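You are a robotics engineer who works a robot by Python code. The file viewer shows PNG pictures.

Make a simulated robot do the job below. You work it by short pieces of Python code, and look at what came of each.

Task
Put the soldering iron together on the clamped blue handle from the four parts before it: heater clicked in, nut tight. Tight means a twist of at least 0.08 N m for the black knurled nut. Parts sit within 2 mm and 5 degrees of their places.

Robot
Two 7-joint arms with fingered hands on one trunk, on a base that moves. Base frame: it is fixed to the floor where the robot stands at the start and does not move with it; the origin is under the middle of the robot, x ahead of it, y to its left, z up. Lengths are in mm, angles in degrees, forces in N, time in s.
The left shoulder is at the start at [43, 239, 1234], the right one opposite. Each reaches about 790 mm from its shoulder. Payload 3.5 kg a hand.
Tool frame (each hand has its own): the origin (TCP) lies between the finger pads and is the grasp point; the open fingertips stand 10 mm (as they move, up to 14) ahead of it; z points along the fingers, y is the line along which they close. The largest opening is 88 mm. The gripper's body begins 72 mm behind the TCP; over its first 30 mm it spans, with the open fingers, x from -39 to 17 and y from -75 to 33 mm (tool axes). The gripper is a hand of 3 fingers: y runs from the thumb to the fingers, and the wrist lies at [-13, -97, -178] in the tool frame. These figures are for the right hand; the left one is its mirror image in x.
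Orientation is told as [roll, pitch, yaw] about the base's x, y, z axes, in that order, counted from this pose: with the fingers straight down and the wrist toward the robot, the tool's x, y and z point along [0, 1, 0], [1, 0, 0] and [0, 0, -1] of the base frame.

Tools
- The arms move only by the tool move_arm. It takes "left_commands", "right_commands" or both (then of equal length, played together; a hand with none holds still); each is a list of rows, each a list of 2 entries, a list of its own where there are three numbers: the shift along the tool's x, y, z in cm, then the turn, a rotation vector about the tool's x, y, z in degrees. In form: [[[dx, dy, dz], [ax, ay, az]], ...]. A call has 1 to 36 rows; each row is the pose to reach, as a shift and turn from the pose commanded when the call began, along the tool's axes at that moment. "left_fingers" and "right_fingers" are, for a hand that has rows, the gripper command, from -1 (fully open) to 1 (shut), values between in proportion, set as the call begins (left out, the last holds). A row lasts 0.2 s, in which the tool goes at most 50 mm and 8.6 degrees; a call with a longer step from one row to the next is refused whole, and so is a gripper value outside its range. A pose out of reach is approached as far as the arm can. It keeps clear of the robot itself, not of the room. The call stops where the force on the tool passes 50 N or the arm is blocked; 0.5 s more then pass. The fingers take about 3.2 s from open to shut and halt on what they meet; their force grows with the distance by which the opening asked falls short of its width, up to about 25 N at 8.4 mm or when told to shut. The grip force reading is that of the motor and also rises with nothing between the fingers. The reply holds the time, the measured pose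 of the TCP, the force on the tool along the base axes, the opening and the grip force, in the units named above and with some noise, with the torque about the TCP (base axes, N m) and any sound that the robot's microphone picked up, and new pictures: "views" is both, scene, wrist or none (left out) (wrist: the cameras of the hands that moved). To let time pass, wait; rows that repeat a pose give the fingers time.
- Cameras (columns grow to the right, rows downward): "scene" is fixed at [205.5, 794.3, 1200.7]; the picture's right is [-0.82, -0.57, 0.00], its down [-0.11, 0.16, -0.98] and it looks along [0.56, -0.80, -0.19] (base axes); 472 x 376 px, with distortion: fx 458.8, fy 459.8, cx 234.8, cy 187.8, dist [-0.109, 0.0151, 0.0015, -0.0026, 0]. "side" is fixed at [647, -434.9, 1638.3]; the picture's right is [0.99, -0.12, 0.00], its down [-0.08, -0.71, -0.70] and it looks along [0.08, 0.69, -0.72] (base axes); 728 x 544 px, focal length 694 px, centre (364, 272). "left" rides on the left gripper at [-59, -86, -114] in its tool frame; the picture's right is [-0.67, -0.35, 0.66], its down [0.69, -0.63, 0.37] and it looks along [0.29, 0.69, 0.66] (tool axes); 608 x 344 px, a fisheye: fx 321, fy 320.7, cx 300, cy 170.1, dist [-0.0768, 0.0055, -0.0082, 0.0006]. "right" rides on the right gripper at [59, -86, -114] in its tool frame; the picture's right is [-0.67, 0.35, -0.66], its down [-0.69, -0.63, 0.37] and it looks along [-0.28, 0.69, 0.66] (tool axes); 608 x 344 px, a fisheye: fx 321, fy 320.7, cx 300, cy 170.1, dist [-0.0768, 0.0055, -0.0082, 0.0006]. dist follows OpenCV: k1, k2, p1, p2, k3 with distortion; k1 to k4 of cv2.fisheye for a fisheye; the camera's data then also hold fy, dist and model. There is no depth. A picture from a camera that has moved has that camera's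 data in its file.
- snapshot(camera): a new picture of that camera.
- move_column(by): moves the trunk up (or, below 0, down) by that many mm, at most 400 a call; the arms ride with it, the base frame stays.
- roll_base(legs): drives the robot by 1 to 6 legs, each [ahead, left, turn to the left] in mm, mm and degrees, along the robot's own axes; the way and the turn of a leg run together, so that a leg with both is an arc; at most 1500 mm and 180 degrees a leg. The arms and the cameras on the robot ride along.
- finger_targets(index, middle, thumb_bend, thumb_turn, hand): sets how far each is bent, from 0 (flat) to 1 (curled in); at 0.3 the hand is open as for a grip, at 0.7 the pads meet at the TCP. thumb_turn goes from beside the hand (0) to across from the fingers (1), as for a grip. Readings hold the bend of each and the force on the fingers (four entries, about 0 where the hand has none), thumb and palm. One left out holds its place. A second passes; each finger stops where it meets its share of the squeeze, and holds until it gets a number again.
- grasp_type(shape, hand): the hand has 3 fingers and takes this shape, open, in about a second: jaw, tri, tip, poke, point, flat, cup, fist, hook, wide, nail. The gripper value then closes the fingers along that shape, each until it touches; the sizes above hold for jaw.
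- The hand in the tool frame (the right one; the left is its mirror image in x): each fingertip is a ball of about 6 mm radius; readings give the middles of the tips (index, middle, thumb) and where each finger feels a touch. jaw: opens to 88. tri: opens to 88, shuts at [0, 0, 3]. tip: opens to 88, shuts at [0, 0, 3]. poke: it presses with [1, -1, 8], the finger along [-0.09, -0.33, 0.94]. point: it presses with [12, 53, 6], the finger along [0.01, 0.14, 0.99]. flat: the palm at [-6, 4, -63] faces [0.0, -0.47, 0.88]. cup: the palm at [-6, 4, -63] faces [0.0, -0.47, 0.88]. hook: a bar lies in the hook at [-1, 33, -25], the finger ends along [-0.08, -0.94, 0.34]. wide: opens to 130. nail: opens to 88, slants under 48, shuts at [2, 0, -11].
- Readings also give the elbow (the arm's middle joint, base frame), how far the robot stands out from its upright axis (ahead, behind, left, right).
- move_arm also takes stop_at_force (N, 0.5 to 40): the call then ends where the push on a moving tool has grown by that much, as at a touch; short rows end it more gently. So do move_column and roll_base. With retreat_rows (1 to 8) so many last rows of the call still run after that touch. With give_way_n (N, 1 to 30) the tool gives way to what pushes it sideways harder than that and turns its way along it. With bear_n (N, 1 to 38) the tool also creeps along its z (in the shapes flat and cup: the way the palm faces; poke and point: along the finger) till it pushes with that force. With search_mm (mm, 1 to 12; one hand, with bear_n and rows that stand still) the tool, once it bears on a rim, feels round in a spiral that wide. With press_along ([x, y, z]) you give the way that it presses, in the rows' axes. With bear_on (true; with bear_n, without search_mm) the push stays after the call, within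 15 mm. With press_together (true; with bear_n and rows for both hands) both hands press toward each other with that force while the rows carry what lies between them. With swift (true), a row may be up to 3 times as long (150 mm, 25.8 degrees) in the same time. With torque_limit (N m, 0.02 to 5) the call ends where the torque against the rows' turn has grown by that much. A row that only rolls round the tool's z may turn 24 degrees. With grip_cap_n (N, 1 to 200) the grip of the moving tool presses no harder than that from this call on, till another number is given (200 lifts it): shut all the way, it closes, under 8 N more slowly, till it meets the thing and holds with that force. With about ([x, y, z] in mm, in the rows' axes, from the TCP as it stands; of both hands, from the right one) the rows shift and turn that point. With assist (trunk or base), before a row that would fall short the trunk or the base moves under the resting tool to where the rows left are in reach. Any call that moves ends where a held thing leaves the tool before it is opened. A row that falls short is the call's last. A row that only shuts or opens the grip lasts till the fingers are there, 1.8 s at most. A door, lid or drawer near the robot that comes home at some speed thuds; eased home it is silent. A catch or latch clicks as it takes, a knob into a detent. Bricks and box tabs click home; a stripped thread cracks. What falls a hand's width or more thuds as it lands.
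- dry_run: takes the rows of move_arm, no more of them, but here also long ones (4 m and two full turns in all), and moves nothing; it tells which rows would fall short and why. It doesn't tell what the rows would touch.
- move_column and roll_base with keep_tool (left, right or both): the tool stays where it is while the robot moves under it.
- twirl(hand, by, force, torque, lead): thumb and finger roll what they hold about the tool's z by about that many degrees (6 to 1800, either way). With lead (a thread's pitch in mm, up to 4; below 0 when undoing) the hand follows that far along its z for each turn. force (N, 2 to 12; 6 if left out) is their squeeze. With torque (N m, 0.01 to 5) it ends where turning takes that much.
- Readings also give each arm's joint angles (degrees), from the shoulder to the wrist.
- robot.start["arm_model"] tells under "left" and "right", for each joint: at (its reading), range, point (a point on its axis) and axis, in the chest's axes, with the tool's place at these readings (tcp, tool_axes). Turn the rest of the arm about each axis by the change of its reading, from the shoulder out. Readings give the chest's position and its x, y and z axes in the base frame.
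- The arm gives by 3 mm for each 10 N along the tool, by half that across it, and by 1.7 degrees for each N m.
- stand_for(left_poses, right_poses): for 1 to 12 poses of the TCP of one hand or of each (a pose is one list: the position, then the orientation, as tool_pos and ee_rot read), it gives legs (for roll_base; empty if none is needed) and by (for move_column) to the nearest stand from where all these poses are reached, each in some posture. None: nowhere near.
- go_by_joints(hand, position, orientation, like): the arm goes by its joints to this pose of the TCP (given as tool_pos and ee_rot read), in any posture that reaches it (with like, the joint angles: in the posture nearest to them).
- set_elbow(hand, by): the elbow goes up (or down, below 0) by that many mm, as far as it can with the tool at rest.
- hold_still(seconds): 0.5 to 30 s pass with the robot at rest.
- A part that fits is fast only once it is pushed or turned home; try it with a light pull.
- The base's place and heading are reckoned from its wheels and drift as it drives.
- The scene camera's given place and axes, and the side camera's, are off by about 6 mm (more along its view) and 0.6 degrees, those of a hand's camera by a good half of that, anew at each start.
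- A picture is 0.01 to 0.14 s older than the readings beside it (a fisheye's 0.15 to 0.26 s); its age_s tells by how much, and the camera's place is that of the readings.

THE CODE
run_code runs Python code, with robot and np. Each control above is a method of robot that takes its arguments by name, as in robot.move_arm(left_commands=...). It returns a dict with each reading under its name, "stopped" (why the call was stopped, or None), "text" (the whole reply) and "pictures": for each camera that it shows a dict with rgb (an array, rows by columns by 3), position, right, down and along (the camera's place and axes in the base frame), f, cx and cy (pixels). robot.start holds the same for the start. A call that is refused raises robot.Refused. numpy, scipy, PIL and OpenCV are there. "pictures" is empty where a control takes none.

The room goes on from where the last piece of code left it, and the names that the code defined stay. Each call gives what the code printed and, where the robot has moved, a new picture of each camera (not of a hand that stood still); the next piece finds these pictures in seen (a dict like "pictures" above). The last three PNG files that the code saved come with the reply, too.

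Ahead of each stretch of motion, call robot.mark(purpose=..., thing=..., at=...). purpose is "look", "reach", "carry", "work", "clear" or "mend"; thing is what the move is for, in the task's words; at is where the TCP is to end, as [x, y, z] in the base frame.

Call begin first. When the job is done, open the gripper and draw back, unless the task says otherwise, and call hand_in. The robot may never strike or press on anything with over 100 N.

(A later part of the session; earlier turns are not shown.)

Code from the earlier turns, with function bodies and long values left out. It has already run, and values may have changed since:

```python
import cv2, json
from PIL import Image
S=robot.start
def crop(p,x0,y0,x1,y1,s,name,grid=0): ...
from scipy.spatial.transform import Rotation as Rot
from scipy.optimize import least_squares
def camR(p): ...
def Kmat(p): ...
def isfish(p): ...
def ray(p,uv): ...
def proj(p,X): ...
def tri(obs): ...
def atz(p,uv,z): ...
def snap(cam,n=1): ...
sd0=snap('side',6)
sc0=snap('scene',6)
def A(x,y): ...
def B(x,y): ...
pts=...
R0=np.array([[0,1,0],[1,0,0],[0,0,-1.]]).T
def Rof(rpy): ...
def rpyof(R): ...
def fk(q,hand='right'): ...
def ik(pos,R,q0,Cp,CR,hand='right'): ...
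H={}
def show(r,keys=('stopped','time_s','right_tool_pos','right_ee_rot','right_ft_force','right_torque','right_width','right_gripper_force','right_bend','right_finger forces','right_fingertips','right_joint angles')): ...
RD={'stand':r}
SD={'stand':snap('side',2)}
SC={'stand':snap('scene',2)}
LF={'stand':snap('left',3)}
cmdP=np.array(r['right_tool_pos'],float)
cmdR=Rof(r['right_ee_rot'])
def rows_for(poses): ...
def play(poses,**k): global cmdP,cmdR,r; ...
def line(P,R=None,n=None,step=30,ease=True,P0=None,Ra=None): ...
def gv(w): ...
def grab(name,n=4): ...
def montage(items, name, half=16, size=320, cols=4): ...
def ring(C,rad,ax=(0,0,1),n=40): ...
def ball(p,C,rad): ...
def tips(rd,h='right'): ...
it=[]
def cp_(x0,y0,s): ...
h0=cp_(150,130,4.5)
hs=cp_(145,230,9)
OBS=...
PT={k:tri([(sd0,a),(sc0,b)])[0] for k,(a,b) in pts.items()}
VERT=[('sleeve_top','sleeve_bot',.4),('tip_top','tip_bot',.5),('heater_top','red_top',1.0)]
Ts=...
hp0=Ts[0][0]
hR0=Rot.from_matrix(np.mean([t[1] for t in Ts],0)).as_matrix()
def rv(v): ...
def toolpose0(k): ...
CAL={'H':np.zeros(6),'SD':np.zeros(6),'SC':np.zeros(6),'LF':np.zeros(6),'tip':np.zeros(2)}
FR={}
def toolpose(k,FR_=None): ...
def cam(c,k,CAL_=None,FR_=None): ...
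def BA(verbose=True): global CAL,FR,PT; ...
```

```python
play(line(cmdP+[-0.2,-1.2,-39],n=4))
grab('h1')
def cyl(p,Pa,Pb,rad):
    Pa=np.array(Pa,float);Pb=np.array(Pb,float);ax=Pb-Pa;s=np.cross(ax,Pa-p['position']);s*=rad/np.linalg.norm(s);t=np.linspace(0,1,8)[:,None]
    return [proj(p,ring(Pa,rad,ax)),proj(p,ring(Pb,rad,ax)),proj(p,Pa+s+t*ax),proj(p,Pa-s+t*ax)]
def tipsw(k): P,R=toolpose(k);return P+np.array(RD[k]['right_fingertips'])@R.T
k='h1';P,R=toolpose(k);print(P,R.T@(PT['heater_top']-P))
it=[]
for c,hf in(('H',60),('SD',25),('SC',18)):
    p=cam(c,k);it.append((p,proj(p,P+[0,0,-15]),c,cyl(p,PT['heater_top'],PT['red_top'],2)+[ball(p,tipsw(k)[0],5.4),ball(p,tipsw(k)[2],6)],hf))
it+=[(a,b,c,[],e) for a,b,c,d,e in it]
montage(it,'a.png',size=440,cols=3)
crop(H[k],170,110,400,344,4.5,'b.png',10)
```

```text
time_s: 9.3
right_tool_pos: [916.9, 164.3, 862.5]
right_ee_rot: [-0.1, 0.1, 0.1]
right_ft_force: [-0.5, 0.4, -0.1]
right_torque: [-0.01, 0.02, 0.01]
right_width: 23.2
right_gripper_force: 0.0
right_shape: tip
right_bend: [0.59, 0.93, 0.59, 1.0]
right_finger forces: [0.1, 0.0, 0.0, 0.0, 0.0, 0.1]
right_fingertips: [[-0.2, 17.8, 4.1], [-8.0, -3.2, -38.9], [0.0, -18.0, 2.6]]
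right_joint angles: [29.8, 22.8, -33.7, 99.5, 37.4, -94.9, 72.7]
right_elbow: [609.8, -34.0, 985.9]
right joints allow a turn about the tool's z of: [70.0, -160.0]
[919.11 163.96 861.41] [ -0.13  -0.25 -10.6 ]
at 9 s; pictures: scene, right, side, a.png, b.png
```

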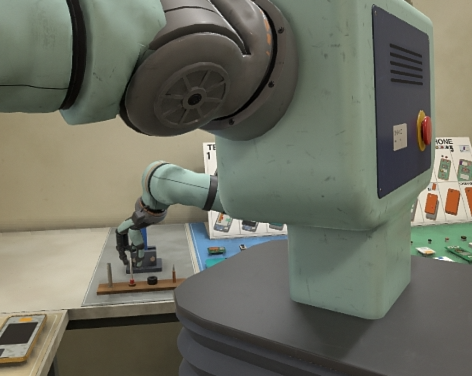

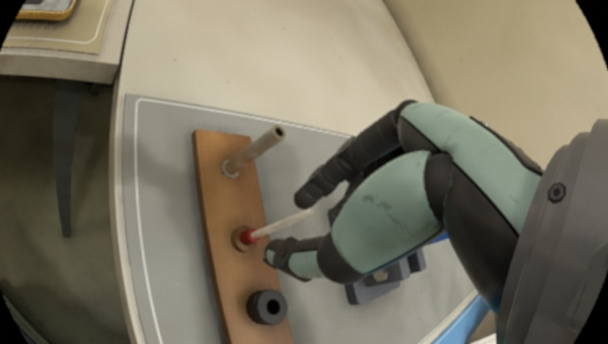

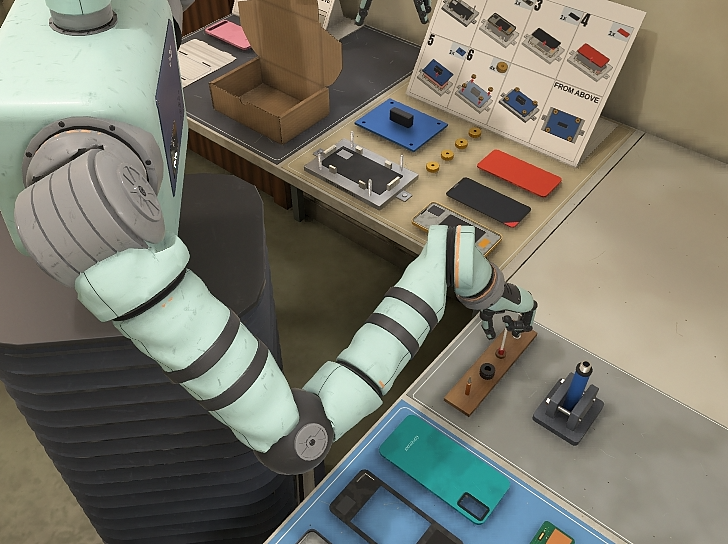

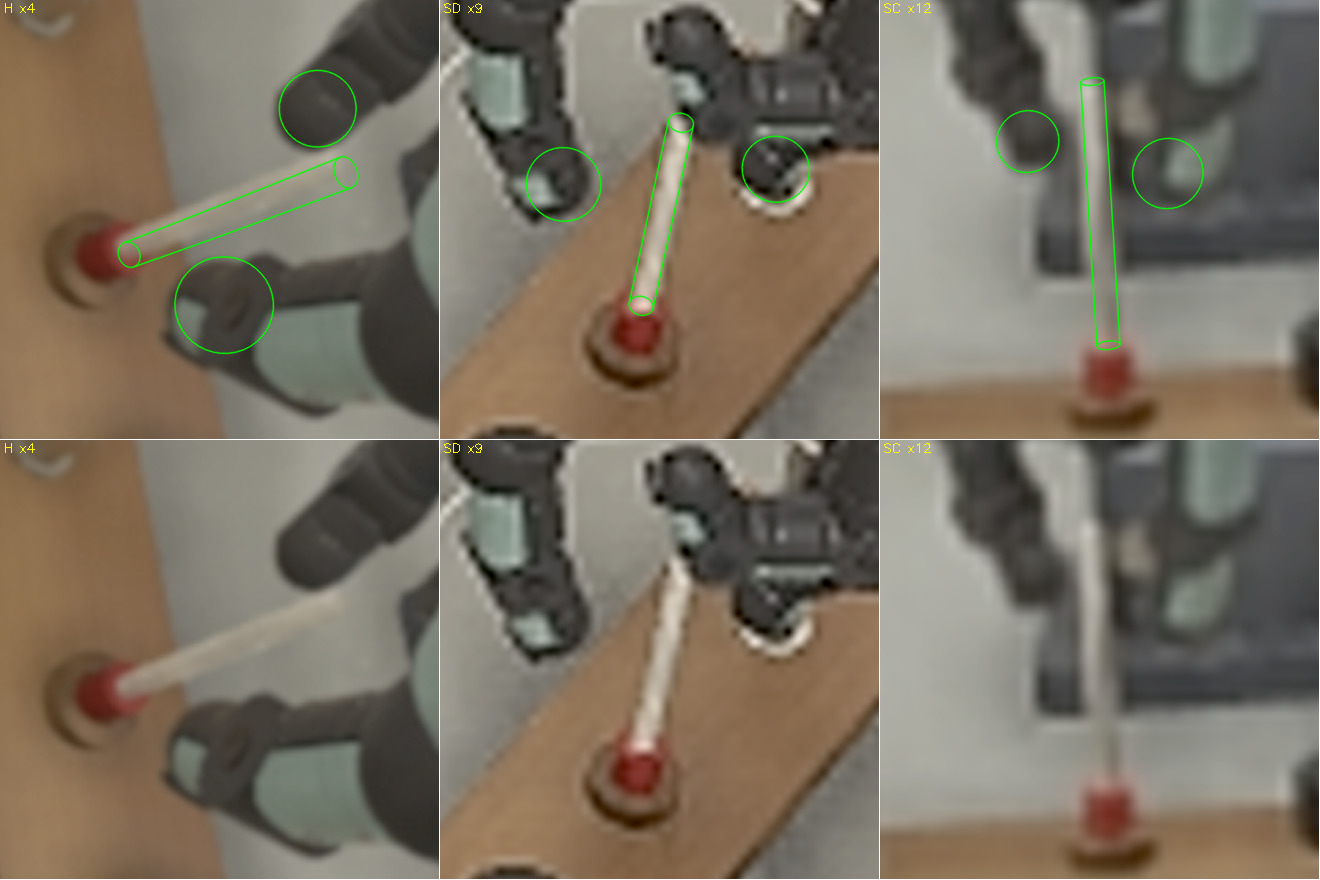

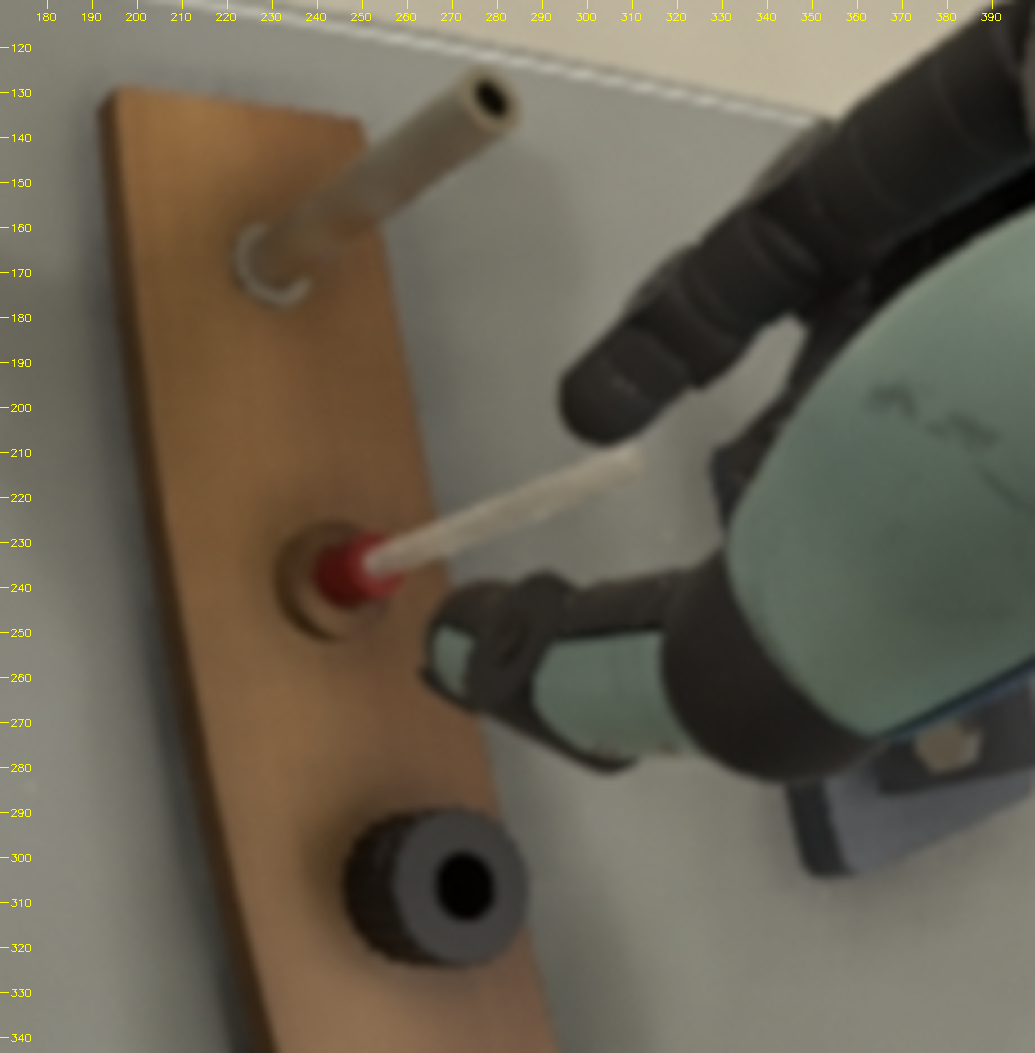

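```python
h1=cp_(170,110,4.5)
for k,uv in dict(sleeve_top=(491,99),sleeve_bot=(273,264),heater_top=(629,462),red_top=(376,563),nut_top=(465,886),b3=(361,121),b4=(115,88)).items(): OBS.append(('H','h1',k,h1(*uv),1. if k[0] in'brh' else .4))
OBS.append(('SD','h1','thb',tuple(proj(cam('SD','h1'),toolpose('h1')[0]+[0,0,-15])+(np.array([553-440,183])-220)/8.8),.4))
RD['h1']['right_fingertips']=RD['h0']['right_fingertips']=[[0,17.25,4.2],[-8,-3.2,-38.9],[0,-18,2.6]]
hp0=np.array([59,-86,-114.])
def toolpose0(k):
    R=Rot.from_matrix(camR(H[k]).T@hR0).as_matrix();P=np.array(H[k]['position'])-R@hp0
    R2=Rof(RD[k]['right_ee_rot']);P2=np.array(RD[k]['right_tool_pos'])
    return WR*P2+(1-WR)*P,Rot.from_matrix(WQ*R2+(1-WQ)*R).as_matrix()
for k in('stand','h0','h1'):
    WR=WQ=0;print(k,toolpose0(k)[0],rpyof(toolpose0(k)[1]),RD[k]['right_tool_pos'],RD[k]['right_ee_rot'],RD[k]['chest position'],RD[k]['robot x, y, heading'])
for WR,WQ in((0,0),(1,1)):
    print('=====',WR);BA();P,R=toolpose('h1');print(R.T@(PT['heater_top']-P),R.T@(PT['red_top']-P))
```

```text
stand [ 909.43  210.19 1101.11] [-0.1   0.07  0.06] [909.0, 210.9, 1099.9] [-0.1, 0.1, 0.1] [406.6, 291.1, 1230.8] [415.7, 287.5, -0.0]
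h0 [918.83 164.56 901.34] [-0.09  0.17  0.16] [919.6, 165.8, 901.3] [-0.1, 0.1, 0.1] [406.6, 289.1, 1231.1] [415.7, 287.5, -0.0]
h1 [918.91 164.61 861.66] [-0.18  0.02  0.05] [916.9, 164.3, 862.5] [-0.1, 0.1, 0.1] [406.7, 289.1, 1230.6] [415.7, 287.5, -0.0]
===== 0
cost 36.99680513831446 {'H': array([-1.53, -2.82,  3.34, -0.14,  0.35, -0.45]), 'SD': array([-4.28, -4.2 ,  9.51,  0.25, -0.08, -0.2 ]), 'SC': array([ 1.24,  0.97, -2.13, -0.06, -0.15, -1.01]), 'LF': array([-0., -0., -0., -0.,  0.,  0.]), 'tip': array([-0.75,  0.45])}
{'h0': array([ 0.41,  1.04, -0.33,  0.03, -0.01, -0.  ]), 'h1': array([-0.46, -0.73,  0.47, -0.01,  0.01,  0.  ]), 'stand': array([ 0.03, -0.05, -0.09, -0.  , -0.  ,  0.01])}
b1 [820.86  98.89 808.1 ] [1.01 1.29 1.73]
b2 [850.44  68.89 809.2 ] [1.04 1.27 1.76]
b3 [988.57 198.66 808.76] [0.99 0.79 1.58]
b4 [958.72 230.11 808.39] [0.96 0.77 1.6 ]
handle_top [990.54  58.35 918.63] [0.78 0.9  1.44]
heater_top [919.8  164.07 872.07] [0.48 0.54 1.2 ]
nut_top [890.88 132.41 823.94] [0.55 0.67 1.26]
red_top [920.25 164.3  823.41] [0.67 0.69 1.44]
sleeve_bot [954.26 196.01 810.66] [0.62 0.63 1.33]
sleeve_top [953.9  196.06 862.56] [0.57 0.56 1.22]
tip_bot [855.08 101.99 809.64] [0.83 1.05 1.69]
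tip_top [855.05 101.91 851.57] [0.83 1.04 1.63]
  out ('SC', 'h0', 'sleeve_bot') [ 0.16 -0.67]
  out ('H', 'h0', 'nut_top') [-0.32 -0.92]
  out ('H', 'stand', 'idx') [1.02 2.02]
[ 0.15  1.34 -9.94] [ 0.55  1.82 38.72]
===== 1
cost 26.72780208353161 {'H': array([-1.41, -2.5 ,  3.79, -0.1 ,  0.28, -0.26]), 'SD': array([-2.71, -1.9 ,  7.68,  0.27, -0.01, -0.22]), 'SC': array([ 3.82, -0.66, -4.  , -0.14, -0.16, -0.86]), 'LF': array([-0., -0., -0.,  0.,  0., -0.]), 'tip': array([-0.84,  0.34])}
{'h0': array([-0.61,  0.18, -0.54,  0.01,  0.03,  0.  ]), 'h1': array([ 0.35, -0.13,  0.52,  0.  , -0.01,  0.  ]), 'stand': array([ 0.13, -0.03,  0.  , -0.  , -0.02,  0.01])}
b1 [820.54  99.27 808.84] [1.01 1.17 1.74]
b2 [850.03  69.37 809.95] [1.04 1.15 1.77]
b3 [987.57 198.79 809.18] [0.98 0.65 1.59]
b4 [957.77 230.12 808.77] [0.95 0.62 1.61]
handle_top [989.83  59.09 918.71] [0.77 0.82 1.45]
heater_top [919.24 164.44 872.33] [0.49 0.38 1.21]
nut_top [890.25 132.63 824.6 ] [0.54 0.47 1.28]
red_top [919.56 164.49 823.89] [0.67 0.53 1.46]
sleeve_bot [953.39 196.12 811.08] [0.62 0.44 1.35]
sleeve_top [953.09 196.27 862.86] [0.57 0.4  1.24]
tip_bot [854.67 102.41 810.3 ] [0.83 0.92 1.69]
tip_top [854.65 102.34 852.07] [0.82 0.92 1.64]
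  out ('SC', 'h0', 'sleeve_bot') [ 0.14 -0.7 ]
  out ('H', 'stand', 'idx') [1.29 1.95]
[ 0.26  1.98 -9.31] [ 0.39  2.37 39.13]
at 9 s; pictures: none, as the robot has not moved
```

```python
WR=.6;WQ=.5
P=cmdP+[1.6,0.2,0]
play([(P,cmdR)]*7,right_fingers=1,grip_cap_n=18)
grab('h2')
def look3(k,C,ov=lambda p:[],name='a.png',hs=(60,25,18),cams=('H','SD','SC')):
    it=[]
    for c,hf in zip(cams,hs):
        p=cam(c,k);it.append((p,proj(p,C),c,ov(p),hf));print(c,'centre',proj(p,C),'scale',220/hf)
    it+=[(a,b,c,[],e) for a,b,c,d,e in it]
    montage(it,name,size=440,cols=3)
k='h2';P,R=toolpose(k)
look3(k,P+[0,0,-15],lambda p:cyl(p,PT['heater_top'],PT['red_top'],2)+[ball(p,tipsw(k)[0],5.4),ball(p,tipsw(k)[2],6)])
```

```text
time_s: 11.1
right_tool_pos: [920.9, 163.9, 863.3]
right_ee_rot: [-0.1, 0.1, 0.1]
right_ft_force: [-0.7, 0.3, -0.3]
right_mean force: [-0.03, -0.01, 0.16]
right_torque: [-0.02, 0.01, 0.0]
right_width: 0.0
right_gripper_force: 17.4
right_shape: tip
right_bend: [0.76, 0.97, 0.73, 1.0]
right_finger forces: [0.0, 0.1, 0.0, 0.0, 0.0, 0.0]
right_fingertips: [[4.6, -9.5, -3.1], [-7.5, -2.4, -44.1], [-4.0, 3.4, -2.4]]
right_joint angles: [30.0, 22.7, -33.6, 99.2, 37.5, -94.9, 72.6]
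right_elbow: [610.6, -38.0, 987.3]
right joints allow a turn about the tool's z of: [70.0, -150.0]
H centre [276.94 228.38] scale 3.6666666666666665
SD centre [503.79 338.73] scale 8.8
SC centre [130.75 268.32] scale 12.222222222222221
at 11 s; pictures: scene, right, side, a.png
```

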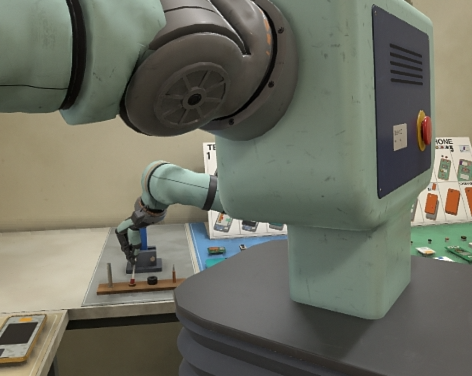

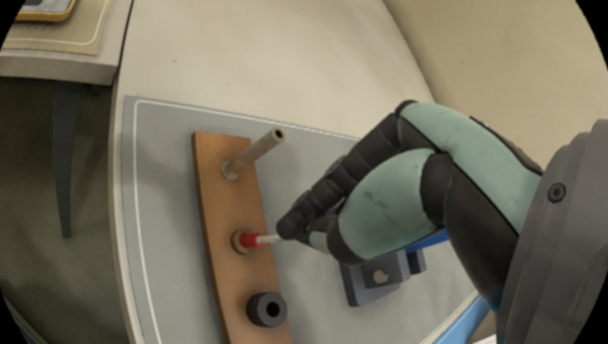

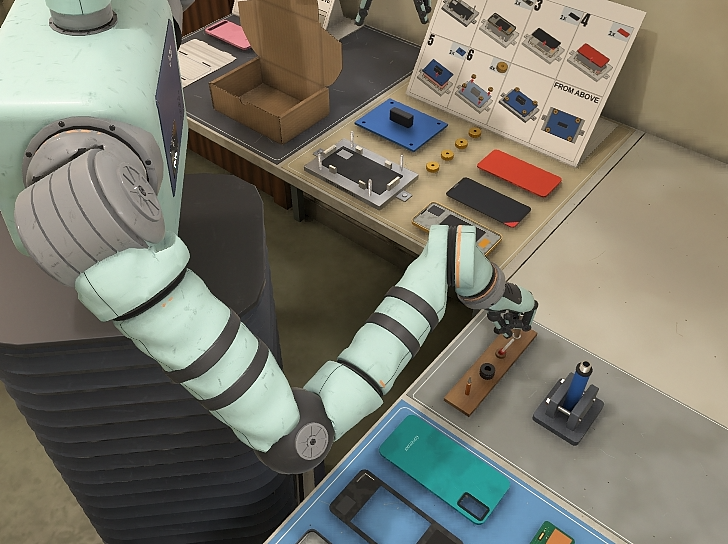

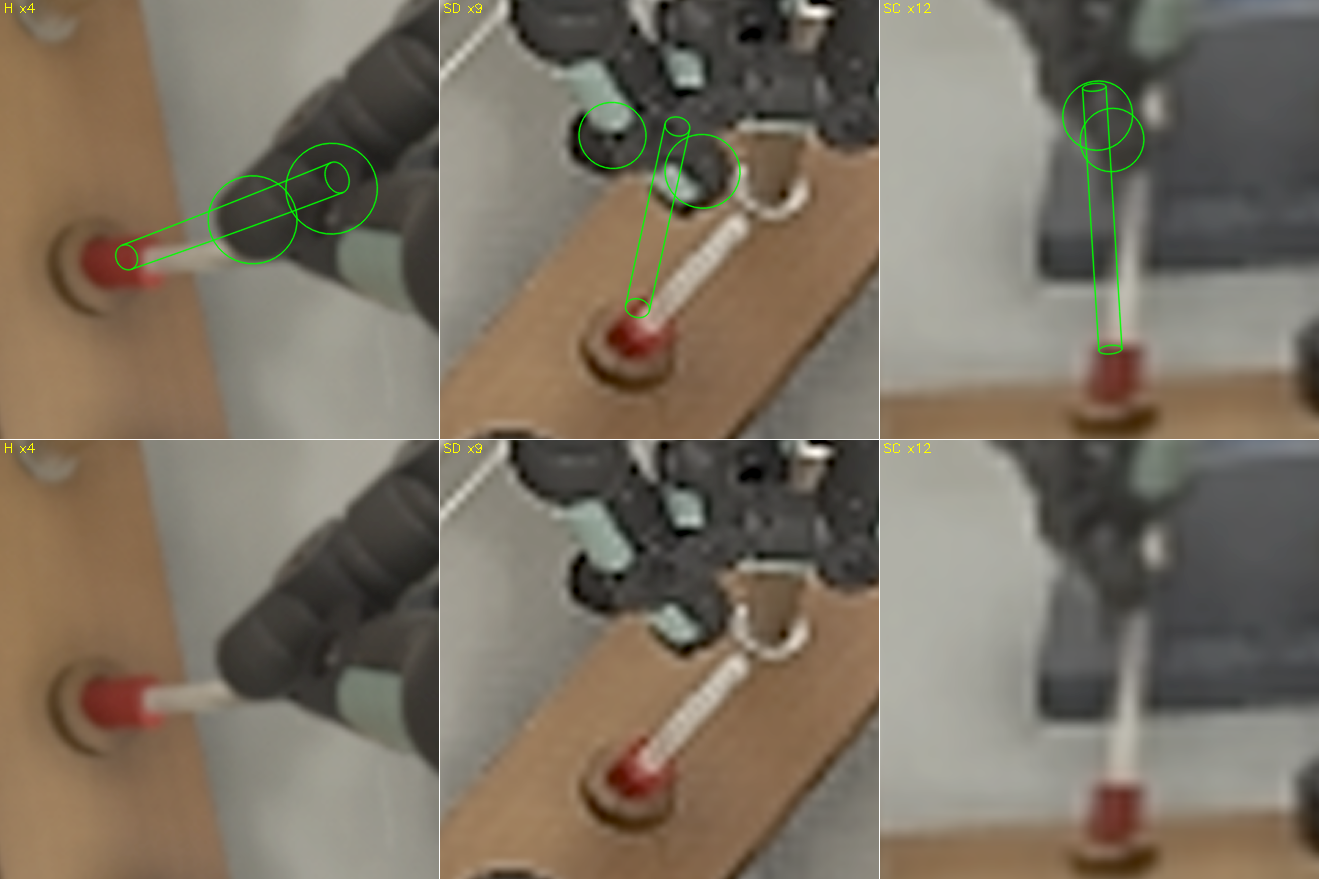

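```python
q=robot.hold_still(seconds=1);r=q;grab('h2')
k='h2'
def mp(c,sc,xy,col): return np.array(c)+(np.array(xy)-[440*col+220,220])/sc
top_sd=mp([503.79,338.73],8.8,(739,222),1);top_sc=mp([130.75,268.32],12.22,(1156,100),2)
rt_sd=mp([503.79,338.73],8.8,(648,318),1);rt_sc=mp([130.75,268.32],12.22,(1121,345),2);rt_h=mp([276.94,228.38],3.667,(150,261),0)
T,e=tri([(cam('SD',k),top_sd),(cam('SC',k),top_sc)]);print(T,e)
Bt,e=tri([(cam('SD',k),rt_sd),(cam('SC',k),rt_sc),(cam('H',k),rt_h)]);print(Bt,e)
ax=(T-Bt);print(np.linalg.norm(ax));ax/=np.linalg.norm(ax);print(ax,np.degrees(np.arccos(ax[2])))
look3(k,Bt+ax*15,lambda p:cyl(p,T,Bt,2)+cyl(p,Bt,Bt-ax*14,4.2),hs=(45,20,18))
crop(LF[k],520,0,608,90,10,'b.png',10)
print(proj(LF[k],[T,Bt,PT['heater_top'],PT['red_top']]))
crop(LF['h1'],520,0,608,90,10,'c.png',10)
```

```text
[924.76 147.55 864.95] [2.0766864286546465, 2.076686428654709]
[920.78 161.32 824.11] [0.5244661265585104, 0.9300714336952332, 0.8991807254072005]
43.28609846097023
[ 0.09 -0.32  0.94] 19.33407623359286
H centre [278.07 238.46] scale 4.888888888888889
SD centre [505.68 346.8 ] scale 11.0
SC centre [133.04 271.19] scale 12.222222222222221
[[561.26  31.23]
 [562.11  52.54]
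 [559.99  34.95]
 [561.98  53.98]]
at 12 s; pictures: scene, side, a.png, b.png, c.png
```

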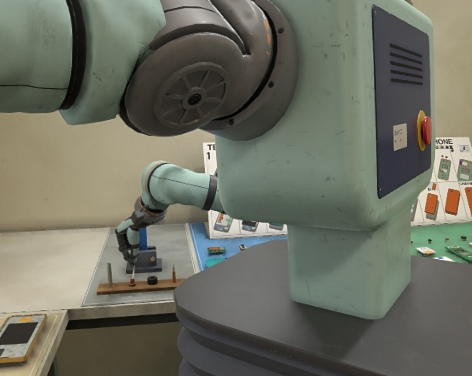

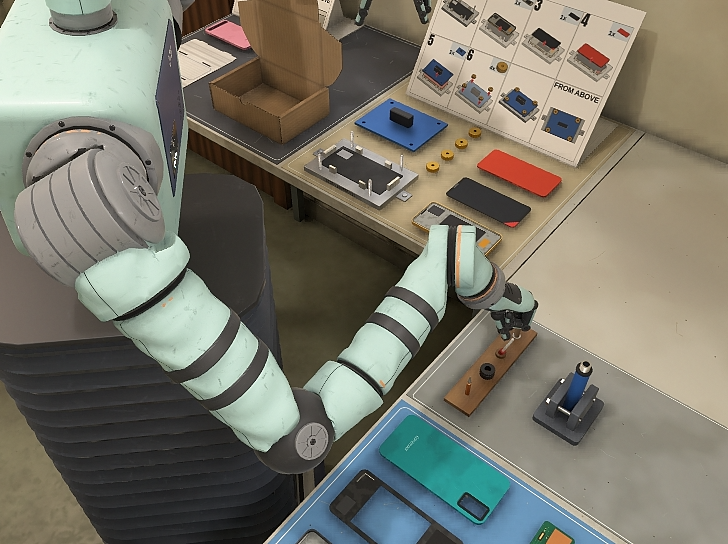

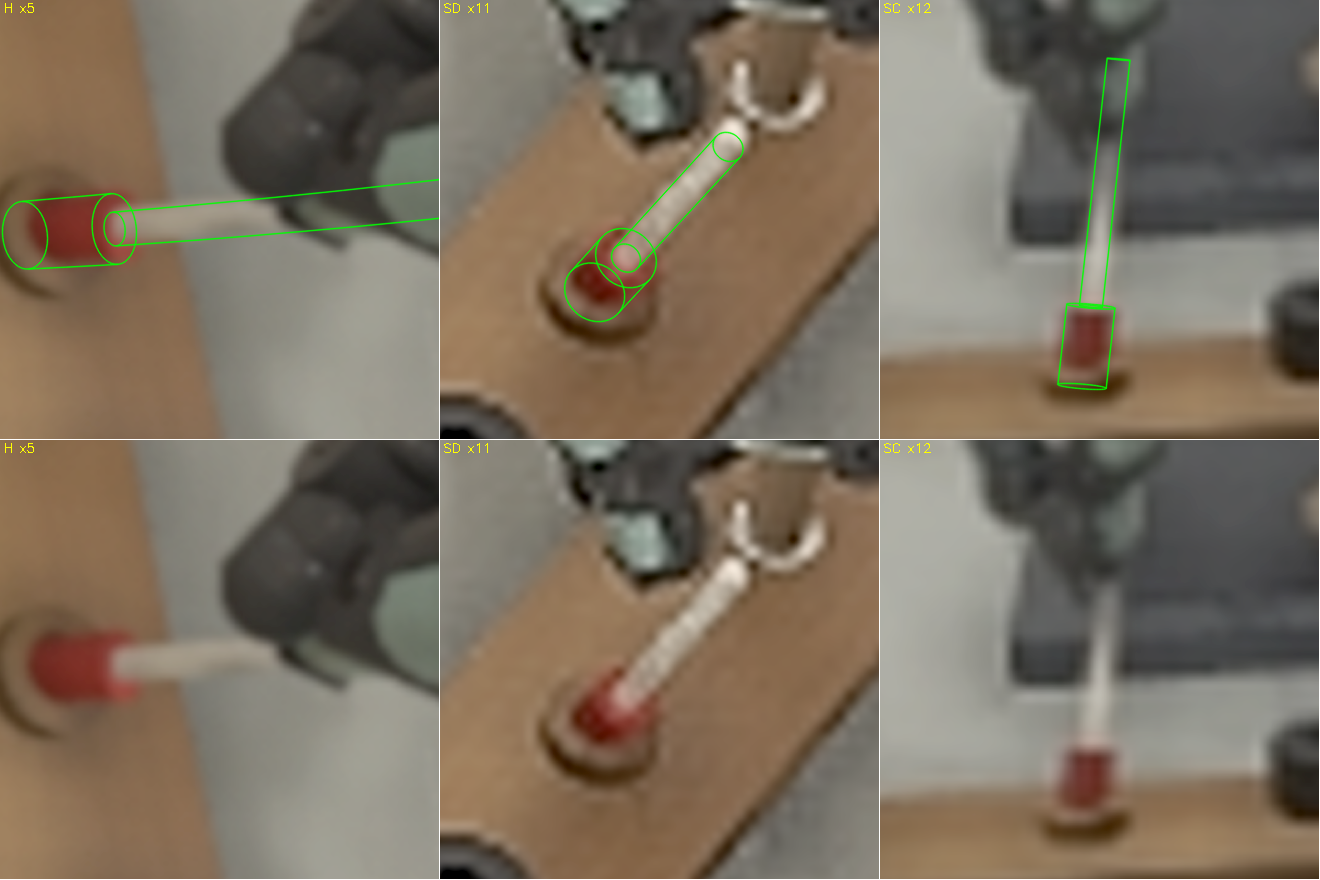

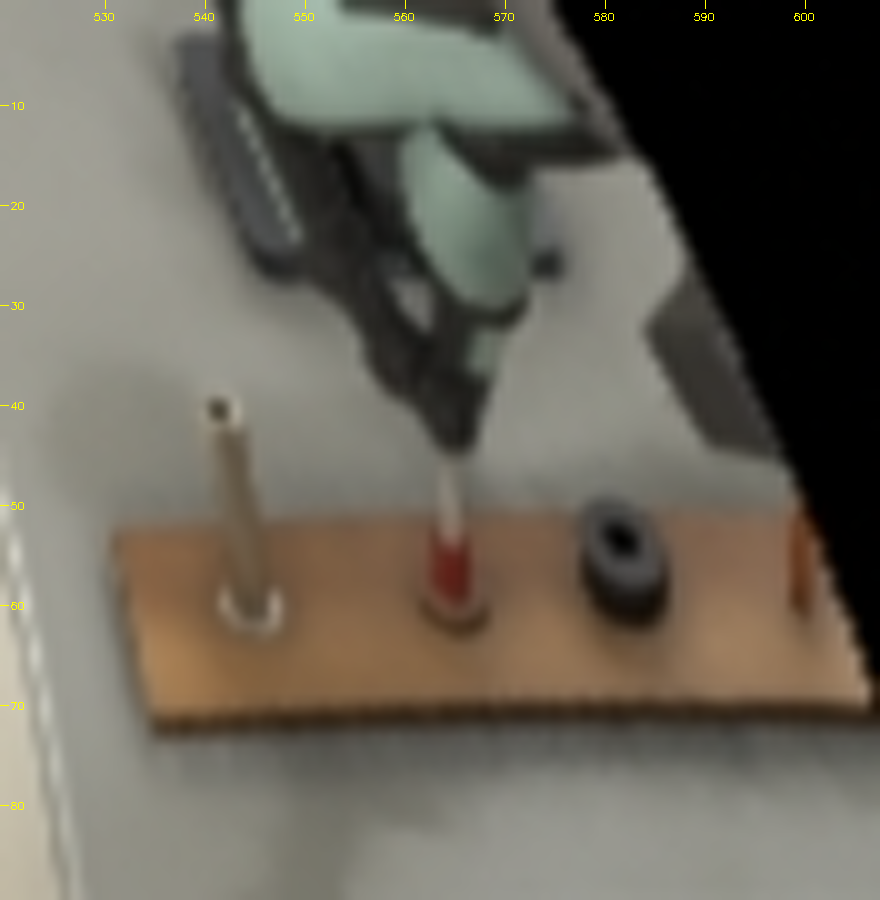

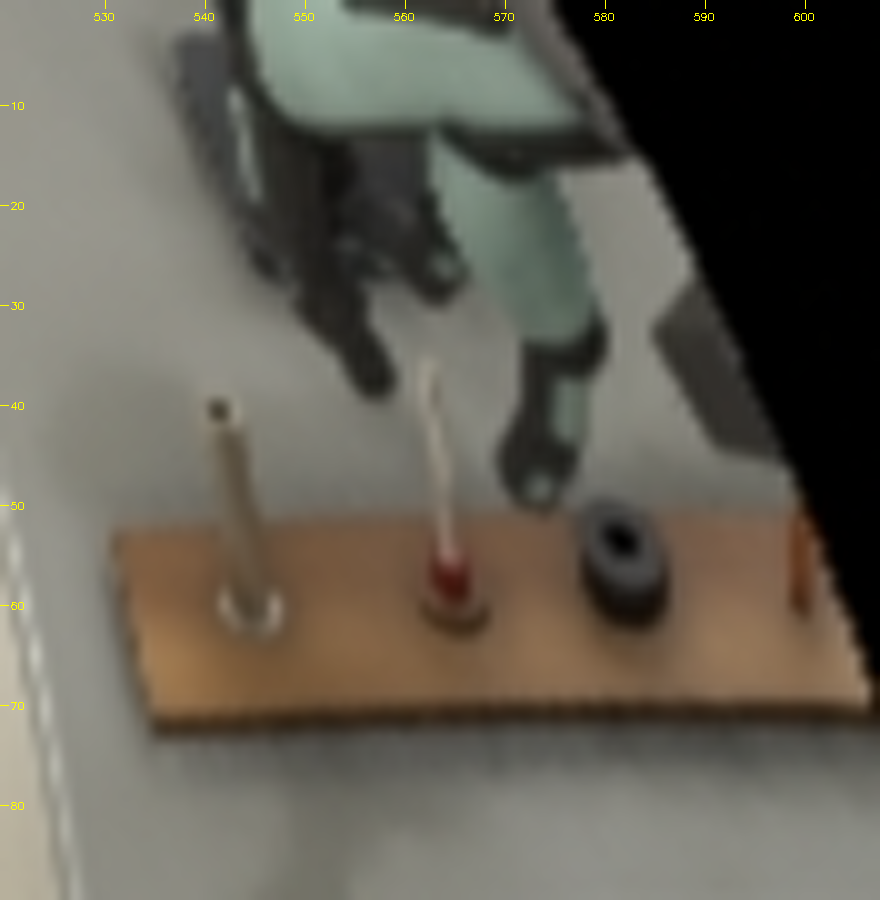

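```python
show(r)
from scipy.ndimage import map_coordinates
def line3(obs,X0,d0):
    # obs: (cam, uv) points lying on the axis; returns point at X0's height and direction
    rs=[ray(p,uv) for p,uv in obs]
    def f(x):
        X=np.array([x[0],x[1],X0[2]]);d=np.array([x[2],x[3],1.]);out=[]
        for o,v in rs:
            n=np.cross(d,v);out.append((X-o)@n/np.linalg.norm(n))
        return out
    s=least_squares(f,[X0[0],X0[1],d0[0]/d0[2],d0[1]/d0[2]]);d=np.array([s.x[2],s.x[3],1.])
    return np.array([s.x[0],s.x[1],X0[2]]),d/np.linalg.norm(d),s.fun
def dark(p,uv,rad=5,sign=-1):
    g=p['rgb'].astype(float).mean(2)*sign;uv=np.array(uv,float)
    for i in range(4):
        yy,xx=np.mgrid[-rad:rad+.1:.25,-rad:rad+.1:.25];m=xx**2+yy**2<=rad**2
        v=map_coordinates(g,[yy+uv[1],xx+uv[0]],order=1);w=np.clip(v-(v[m].max()+np.percentile(v[m],15))/2,0,None)*m
        uv=uv+[(w*xx).sum()/w.sum(),(w*yy).sum()/w.sum()]
    return uv
def addH(k,names=(('sleeve_top',5.5),('nut_top',10))):
    for n,rad in names:
        u0=proj(cam('H',k),PT[n]);u=dark(H[k],u0,rad);print(n,u0,u);OBS.append(('H',k,n,tuple(u),.35))
addH('h2')
import inspect
FS=[.5,.5,.5,.06,.06,.06]
def BA(verbose=True):
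    global CAL,FR,PT
    fr=sorted({o[1] for o in OBS if o[0]=='H' or o[2] in('idx','thb') or o[2][0]=='@'});pn=sorted({o[2] for o in OBS}-{'idx','thb'});cn=list(CAL)
    T0={k:toolpose0(k) for k in fr};DD={'H':H,'SD':SD,'SC':SC,'LF':LF}
    N=[]
    for c,k,q,uv,sg in OBS:
        p=DD[c][k];d=camR(p)@ray(p,uv)[1];N.append((d/np.linalg.norm(d),p['f']))
    def un(x):
        i=0;C={};F={};P={}
        for c in cn: n=len(CAL[c]);C[c]=x[i:i+n];i+=n
        for f in fr: F[f]=x[i:i+6];i+=6
        for q in pn: P[q]=x[i:i+3];i+=3
        return C,F,P
    def f(x):
        C,F,P=un(x);res=[];tp={k:(T0[k][0]+F[k][:3],rv(F[k][3:])@T0[k][1]) for k in fr};dR={c:rv(C[c][3:]) for c in DD}
        for (c,k,q,uv,sg),(d,ff) in zip(OBS,N):
            if q in('idx','thb'):
                j=0 if q=='idx' else 2;X=tp[k][0]+tp[k][1]@(np.array(RD[k]['right_fingertips'][j])+[0,0,C['tip'][j//2]])
            elif q[0]=='@': X=tp[k][0]+tp[k][1]@P[q]
            else: X=P[q]
            if c=='H': v=dR[c]@hR0@(tp[k][1].T@(X-tp[k][0])-hp0-C[c][:3])
            else: p=DD[c][k];v=dR[c]@camR(p)@(X-p['position']-C[c][:3])
            res.append((v/np.linalg.norm(v)-d)[:2]*ff/sg)
        res+=[C['H']/[3.5,3.5,3.5,.4,.4,.4],C['LF']/[4,4,4,.4,.4,.4],C['SD']/[7,7,7,.6,.6,.6],C['SC']/[7,7,7,.6,.6,.6],C['tip']/1.]
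        res+=[F[k]/FS for k in fr]+[(P[a]-P[b])[:2]/s for a,b,s in VERT]
        return np.concatenate(res)
    x0=np.concatenate([CAL[c] for c in cn]+[FR.get(k,np.zeros(6)) for k in fr]+[PT[q] for q in pn])
    s=least_squares(lambda y:f(y+x0),np.zeros(len(x0))+1e-3,method='lm',max_nfev=8*len(x0),diff_step=None);CAL,FR,P=un(s.x+x0);PT.update(P)
    sg=un(np.sqrt(np.diag(np.linalg.inv(s.jac.T@s.jac))))
    print('cost',s.cost,len(OBS))
    if verbose:
        print(CAL);print({k:v[:3] for k,v in FR.items()})
        for q in pn: print(q,P[q],sg[2][q])
    for o,e in zip(OBS,s.fun[:2*len(OBS)].reshape(-1,2)):
        if np.abs(e).max()>2: print('  out',o[:3],e*o[4])
BA()
k='h2'
cH,cD,cC=[278.07,238.46],[505.68,346.8],[133.04,271.19]
ob=[(cam('H',k),mp(cH,4.889,xy,0)) for xy in[(70,226),(130,222),(200,219),(255,216)]]+[(cam('SD',k),mp(cD,11,xy,1)) for xy in[(629,254),(682,193),(735,131)]]+[(cam('SC',k),mp(cC,12.22,xy,2)) for xy in[(1087,340),(1094,280),(1105,170)]]
Bt,ax,e=line3(ob,Bt,ax);print(Bt,ax,e,np.degrees(np.arccos(ax[2])))
look3(k,Bt+ax*15,lambda p:cyl(p,Bt+ax*48.5,Bt,2)+cyl(p,Bt,Bt-ax*14,4.1),hs=(45,20,18))
```

```text
time_s: 12.1
right_tool_pos: [920.9, 163.9, 863.4]
right_ee_rot: [-0.1, 0.1, 0.1]
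right_ft_force: [1.0, 0.0, 0.2]
right_mean force: [-0.28, -0.03, -0.16]
right_torque: [0.01, -0.02, 0.01]
right_width: 0.0
right_gripper_force: 2.9
right_shape: tip
right_bend: [0.74, 0.98, 0.7, 1.0]
right_finger forces: [0.1, 0.1, 0.0, 0.0, 0.1, 0.0]
right_fingertips: [[3.6, -5.5, -1.1], [-6.5, -3.7, -45.9], [-4.4, 1.2, 0.5]]
right_joint angles: [30.0, 22.7, -33.6, 99.2, 37.5, -94.9, 72.6]
right_elbow: [610.6, -38.0, 987.3]
sleeve_top [277.15 134.21] [278.36 133.63]
nut_top [271.61 310.58] [272.47 308.97]
cost 26.513460268721257 59
{'H': array([-1.43, -2.51,  4.  , -0.08,  0.25, -0.38]), 'SD': array([-3.21, -1.75,  7.96,  0.29, -0.06, -0.22]), 'SC': array([ 3.58, -0.43, -3.81, -0.13, -0.17, -0.92]), 'LF': array([ 0.,  0.,  0.,  0., -0., -0.]), 'tip': array([-0.71,  0.47])}
{'h0': array([ 0.08,  0.46, -0.57]), 'h1': array([ 0.18, -0.44,  0.71]), 'h2': array([-0.5 ,  0.06, -0.  ]), 'stand': array([ 0.24, -0.08, -0.16])}
b1 [820.96  99.08 808.54] [1.03 1.24 1.6 ]
b2 [850.45  69.16 809.66] [1.07 1.23 1.63]
b3 [988.16 198.47 809.01] [1.02 0.65 1.39]
b4 [958.39 229.86 808.59] [0.97 0.64 1.43]
handle_top [990.23  58.79 918.63] [0.8  0.86 1.19]
heater_top [919.66 164.21 872.11] [0.49 0.41 0.91]
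nut_top [890.77 132.51 824.26] [0.53 0.51 0.98]
red_top [920.03 164.29 823.7 ] [0.68 0.56 1.22]
sleeve_bot [953.96 195.86 810.84] [0.6  0.46 1.04]
sleeve_top [953.62 195.95 862.66] [0.57 0.4  0.91]
tip_bot [855.1  102.19 810.03] [0.85 0.97 1.52]
tip_top [855.07 102.12 851.84] [0.84 0.97 1.45]
  out ('SC', 'h0', 'sleeve_bot') [ 0.13 -0.61]
  out ('H', 'stand', 'idx') [1.23 1.71]
[921.32 160.95 824.11] [ 0.08 -0.31  0.95] [-0.1  -0.1   0.14  0.29 -0.01  0.03 -0.01  0.06  0.04 -0.32] 18.82867634919566
H centre [279.36 237.58] scale 4.888888888888889
SD centre [505.56 346.77] scale 11.0
SC centre [133.12 271.14] scale 12.222222222222221
at 12 s; pictures: a.png
```

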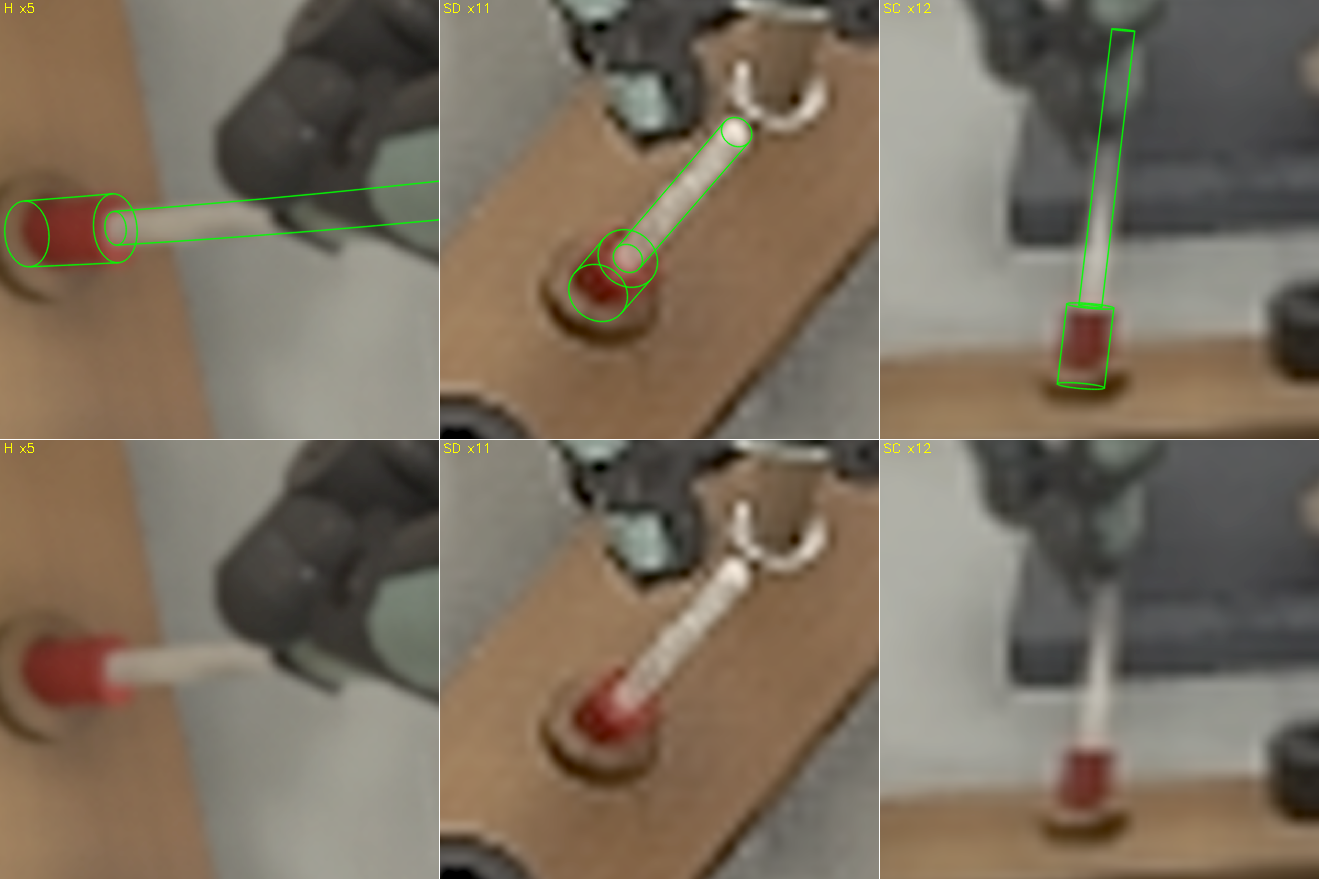

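```python
def align(a,b):
    a=np.array(a,float)/np.linalg.norm(a);b=np.array(b,float)/np.linalg.norm(b);c=np.cross(a,b);n=np.linalg.norm(c)
    return np.eye(3) if n<1e-9 else Rot.from_rotvec(c/n*np.arctan2(n,a@b)).as_matrix()
HB,Hax=Bt.copy(),ax.copy();HT=HB+Hax*48.5
Rg=align([0,0,1],Hax)@R0;Ppre=HT+Hax*22
robot.mark(purpose="mend",thing="heater",at=Ppre.round(0).tolist())
P1=cmdP+[0,2,10];P2=cmdP+[0,1,24]
play([(P1,cmdR),(P2,cmdR)]+line(Ppre,Rg,n=4,P0=P2),right_fingers=gv(30))
r=robot.grasp_type(shape='tri',hand='right');show(r)
grab('h3');k='h3';addH(k)
look3(k,HT,lambda p:cyl(p,HT,HB,2)+cyl(p,HB,HB-Hax*14,4.1),hs=(100,45,30))
```

```text
time_s: 13.7
right_tool_pos: [925.8, 137.0, 892.2]
right_ee_rot: [18.5, 4.2, 0.9]
right_ft_force: [-0.4, 0.0, -0.2]
right_torque: [-0.01, -0.01, 0.0]
right_width: 29.0
right_gripper_force: 0.0
right_shape: tip
right_bend: [0.56, 0.93, 0.57, 1.0]
right_finger forces: [0.0, 0.0, 0.0, 0.0, 0.0, 0.1]
right_fingertips: [[-0.2, 21.2, 3.4], [-7.1, -2.7, -39.7], [0.6, -23.0, 2.9]]
right_joint angles: [27.2, 28.2, -21.2, 100.1, 57.0, -86.1, 64.1]
right_elbow: [599.6, -71.4, 995.8]
right joints allow a turn about the tool's z of: [100.0, -130.0]
time_s: 14.6
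right_tool_pos: [925.8, 137.0, 891.9]
right_ee_rot: [18.4, 4.2, 0.8]
right_ft_force: [0.3, -0.1, 0.2]
right_torque: [0.04, -0.02, 0.02]
right_width: 79.7
right_gripper_force: 0.0
right_shape: tri
right_bend: [0.32, 0.36, 0.33, 0.97]
right_finger forces: [0.0, 0.1, 0.0, 0.0, 0.0, 0.0]
right_fingertips: [[6.8, 46.7, 3.5], [-8.8, 44.4, 2.5], [0.0, -49.4, 1.6]]
right_joint angles: [27.2, 28.1, -21.2, 100.1, 56.9, -86.1, 64.2]
right_elbow: [599.2, -70.6, 995.1]
sleeve_top [214.16 153.13] [214.32 153.51]
nut_top [239.72 307.94] [236.09 306.79]
H centre [266.03 230.42] scale 2.2
SD centre [512.48 338.74] scale 4.888888888888889
SC centre [134.98 255.56] scale 7.333333333333333
at 26 s; pictures: scene, right, side, a.png
```

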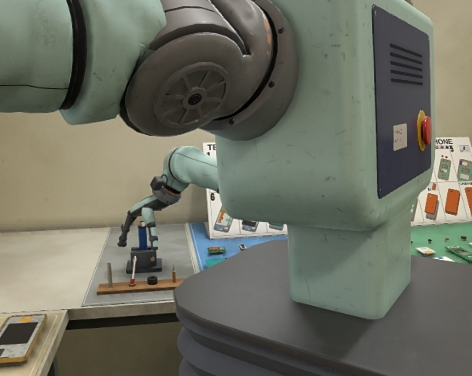

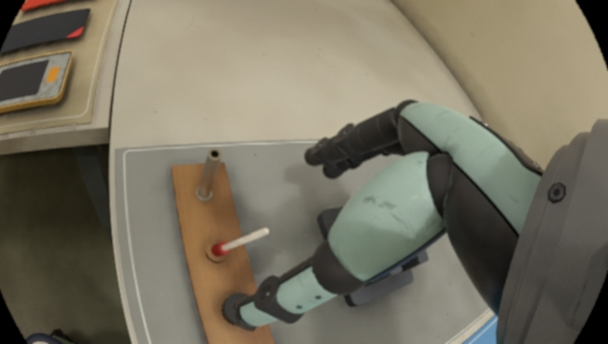

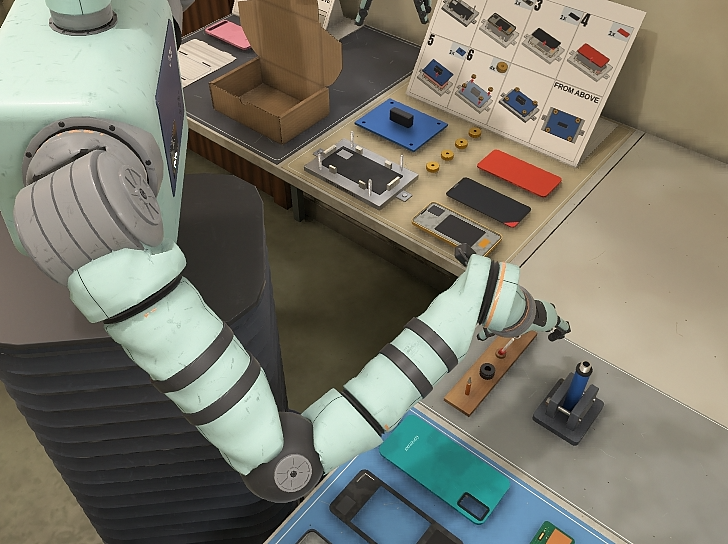

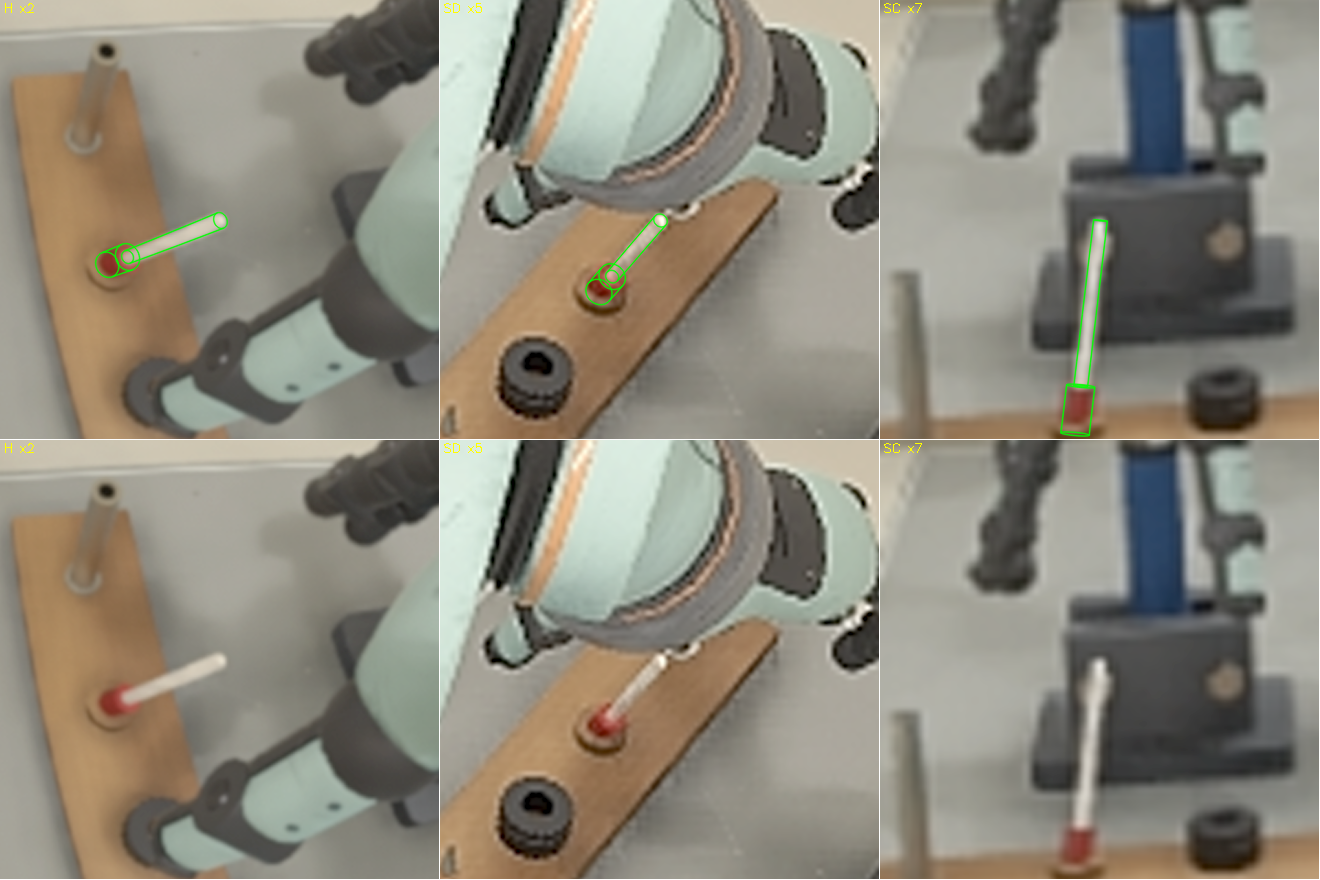

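```python
OBS=[o for o in OBS if o[:3]!=('H','h3','nut_top')]
P,R=toolpose('h3');print(P,cmdP,rpyof(R),rpyof(cmdR))
G=HB+Hax*23;print(R.T@(G-P))
robot.mark(purpose="mend",thing="heater",at=G.round(0).tolist())
d=G-P+R[:,0]*0.5
ps=line(cmdP+d,n=10)
play(ps+ps[-1:]*2,right_fingers=gv(14),grip_cap_n=6)
grab('h4');k='h4';addH(k)
P,R=toolpose(k);print(P,R.T@(G-P),R.T@Hax)
look3(k,G,lambda p:cyl(p,HT,HB,2)+cyl(p,HB,HB-Hax*14,4.1)+[ball(p,t,5.5) for t in tipsw(k)],hs=(60,30,20))
```

```text
[926.18 137.25 892.55] [926.63 138.83 890.84] [18.35  4.14  0.86] [18.34  4.32  0.7 ]
[ 0.97  0.49 49.59]
time_s: 29.9
right_tool_pos: [922.3, 154.6, 846.9]
right_ee_rot: [18.4, 4.2, 0.8]
right_ft_force: [0.0, 0.4, -0.6]
right_mean force: [0.08, -0.08, 0.07]
right_torque: [-0.01, 0.04, -0.04]
right_width: 15.0
right_gripper_force: 0.0
right_shape: tri
right_bend: [0.64, 0.64, 0.63, 1.0]
right_finger forces: [0.1, 0.0, 0.0, 0.1, 0.0, 0.0]
right_fingertips: [[6.7, 12.8, 2.3], [-6.6, 13.2, 3.2], [-0.7, -14.1, 1.0]]
right_joint angles: [25.1, 24.7, -24.5, 94.8, 49.6, -77.8, 60.7]
right_elbow: [587.4, -57.0, 979.8]
right joints allow a turn about the tool's z of: [110.0, -120.0]
sleeve_top [262.99 115.04] [262.66 114.77]
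nut_top [292.42 306.59] [295.16 307.4 ]
[922.29 154.74 846.6 ] [-1.17  0.8   0.31] [ 0.  0. -1.]
H centre [297.91 221.21] scale 3.6666666666666665
SD centre [507.17 344.89] scale 7.333333333333333
SC centre [133.56 267.41] scale 11.0
at 30 s; pictures: scene, right, side, a.png
```

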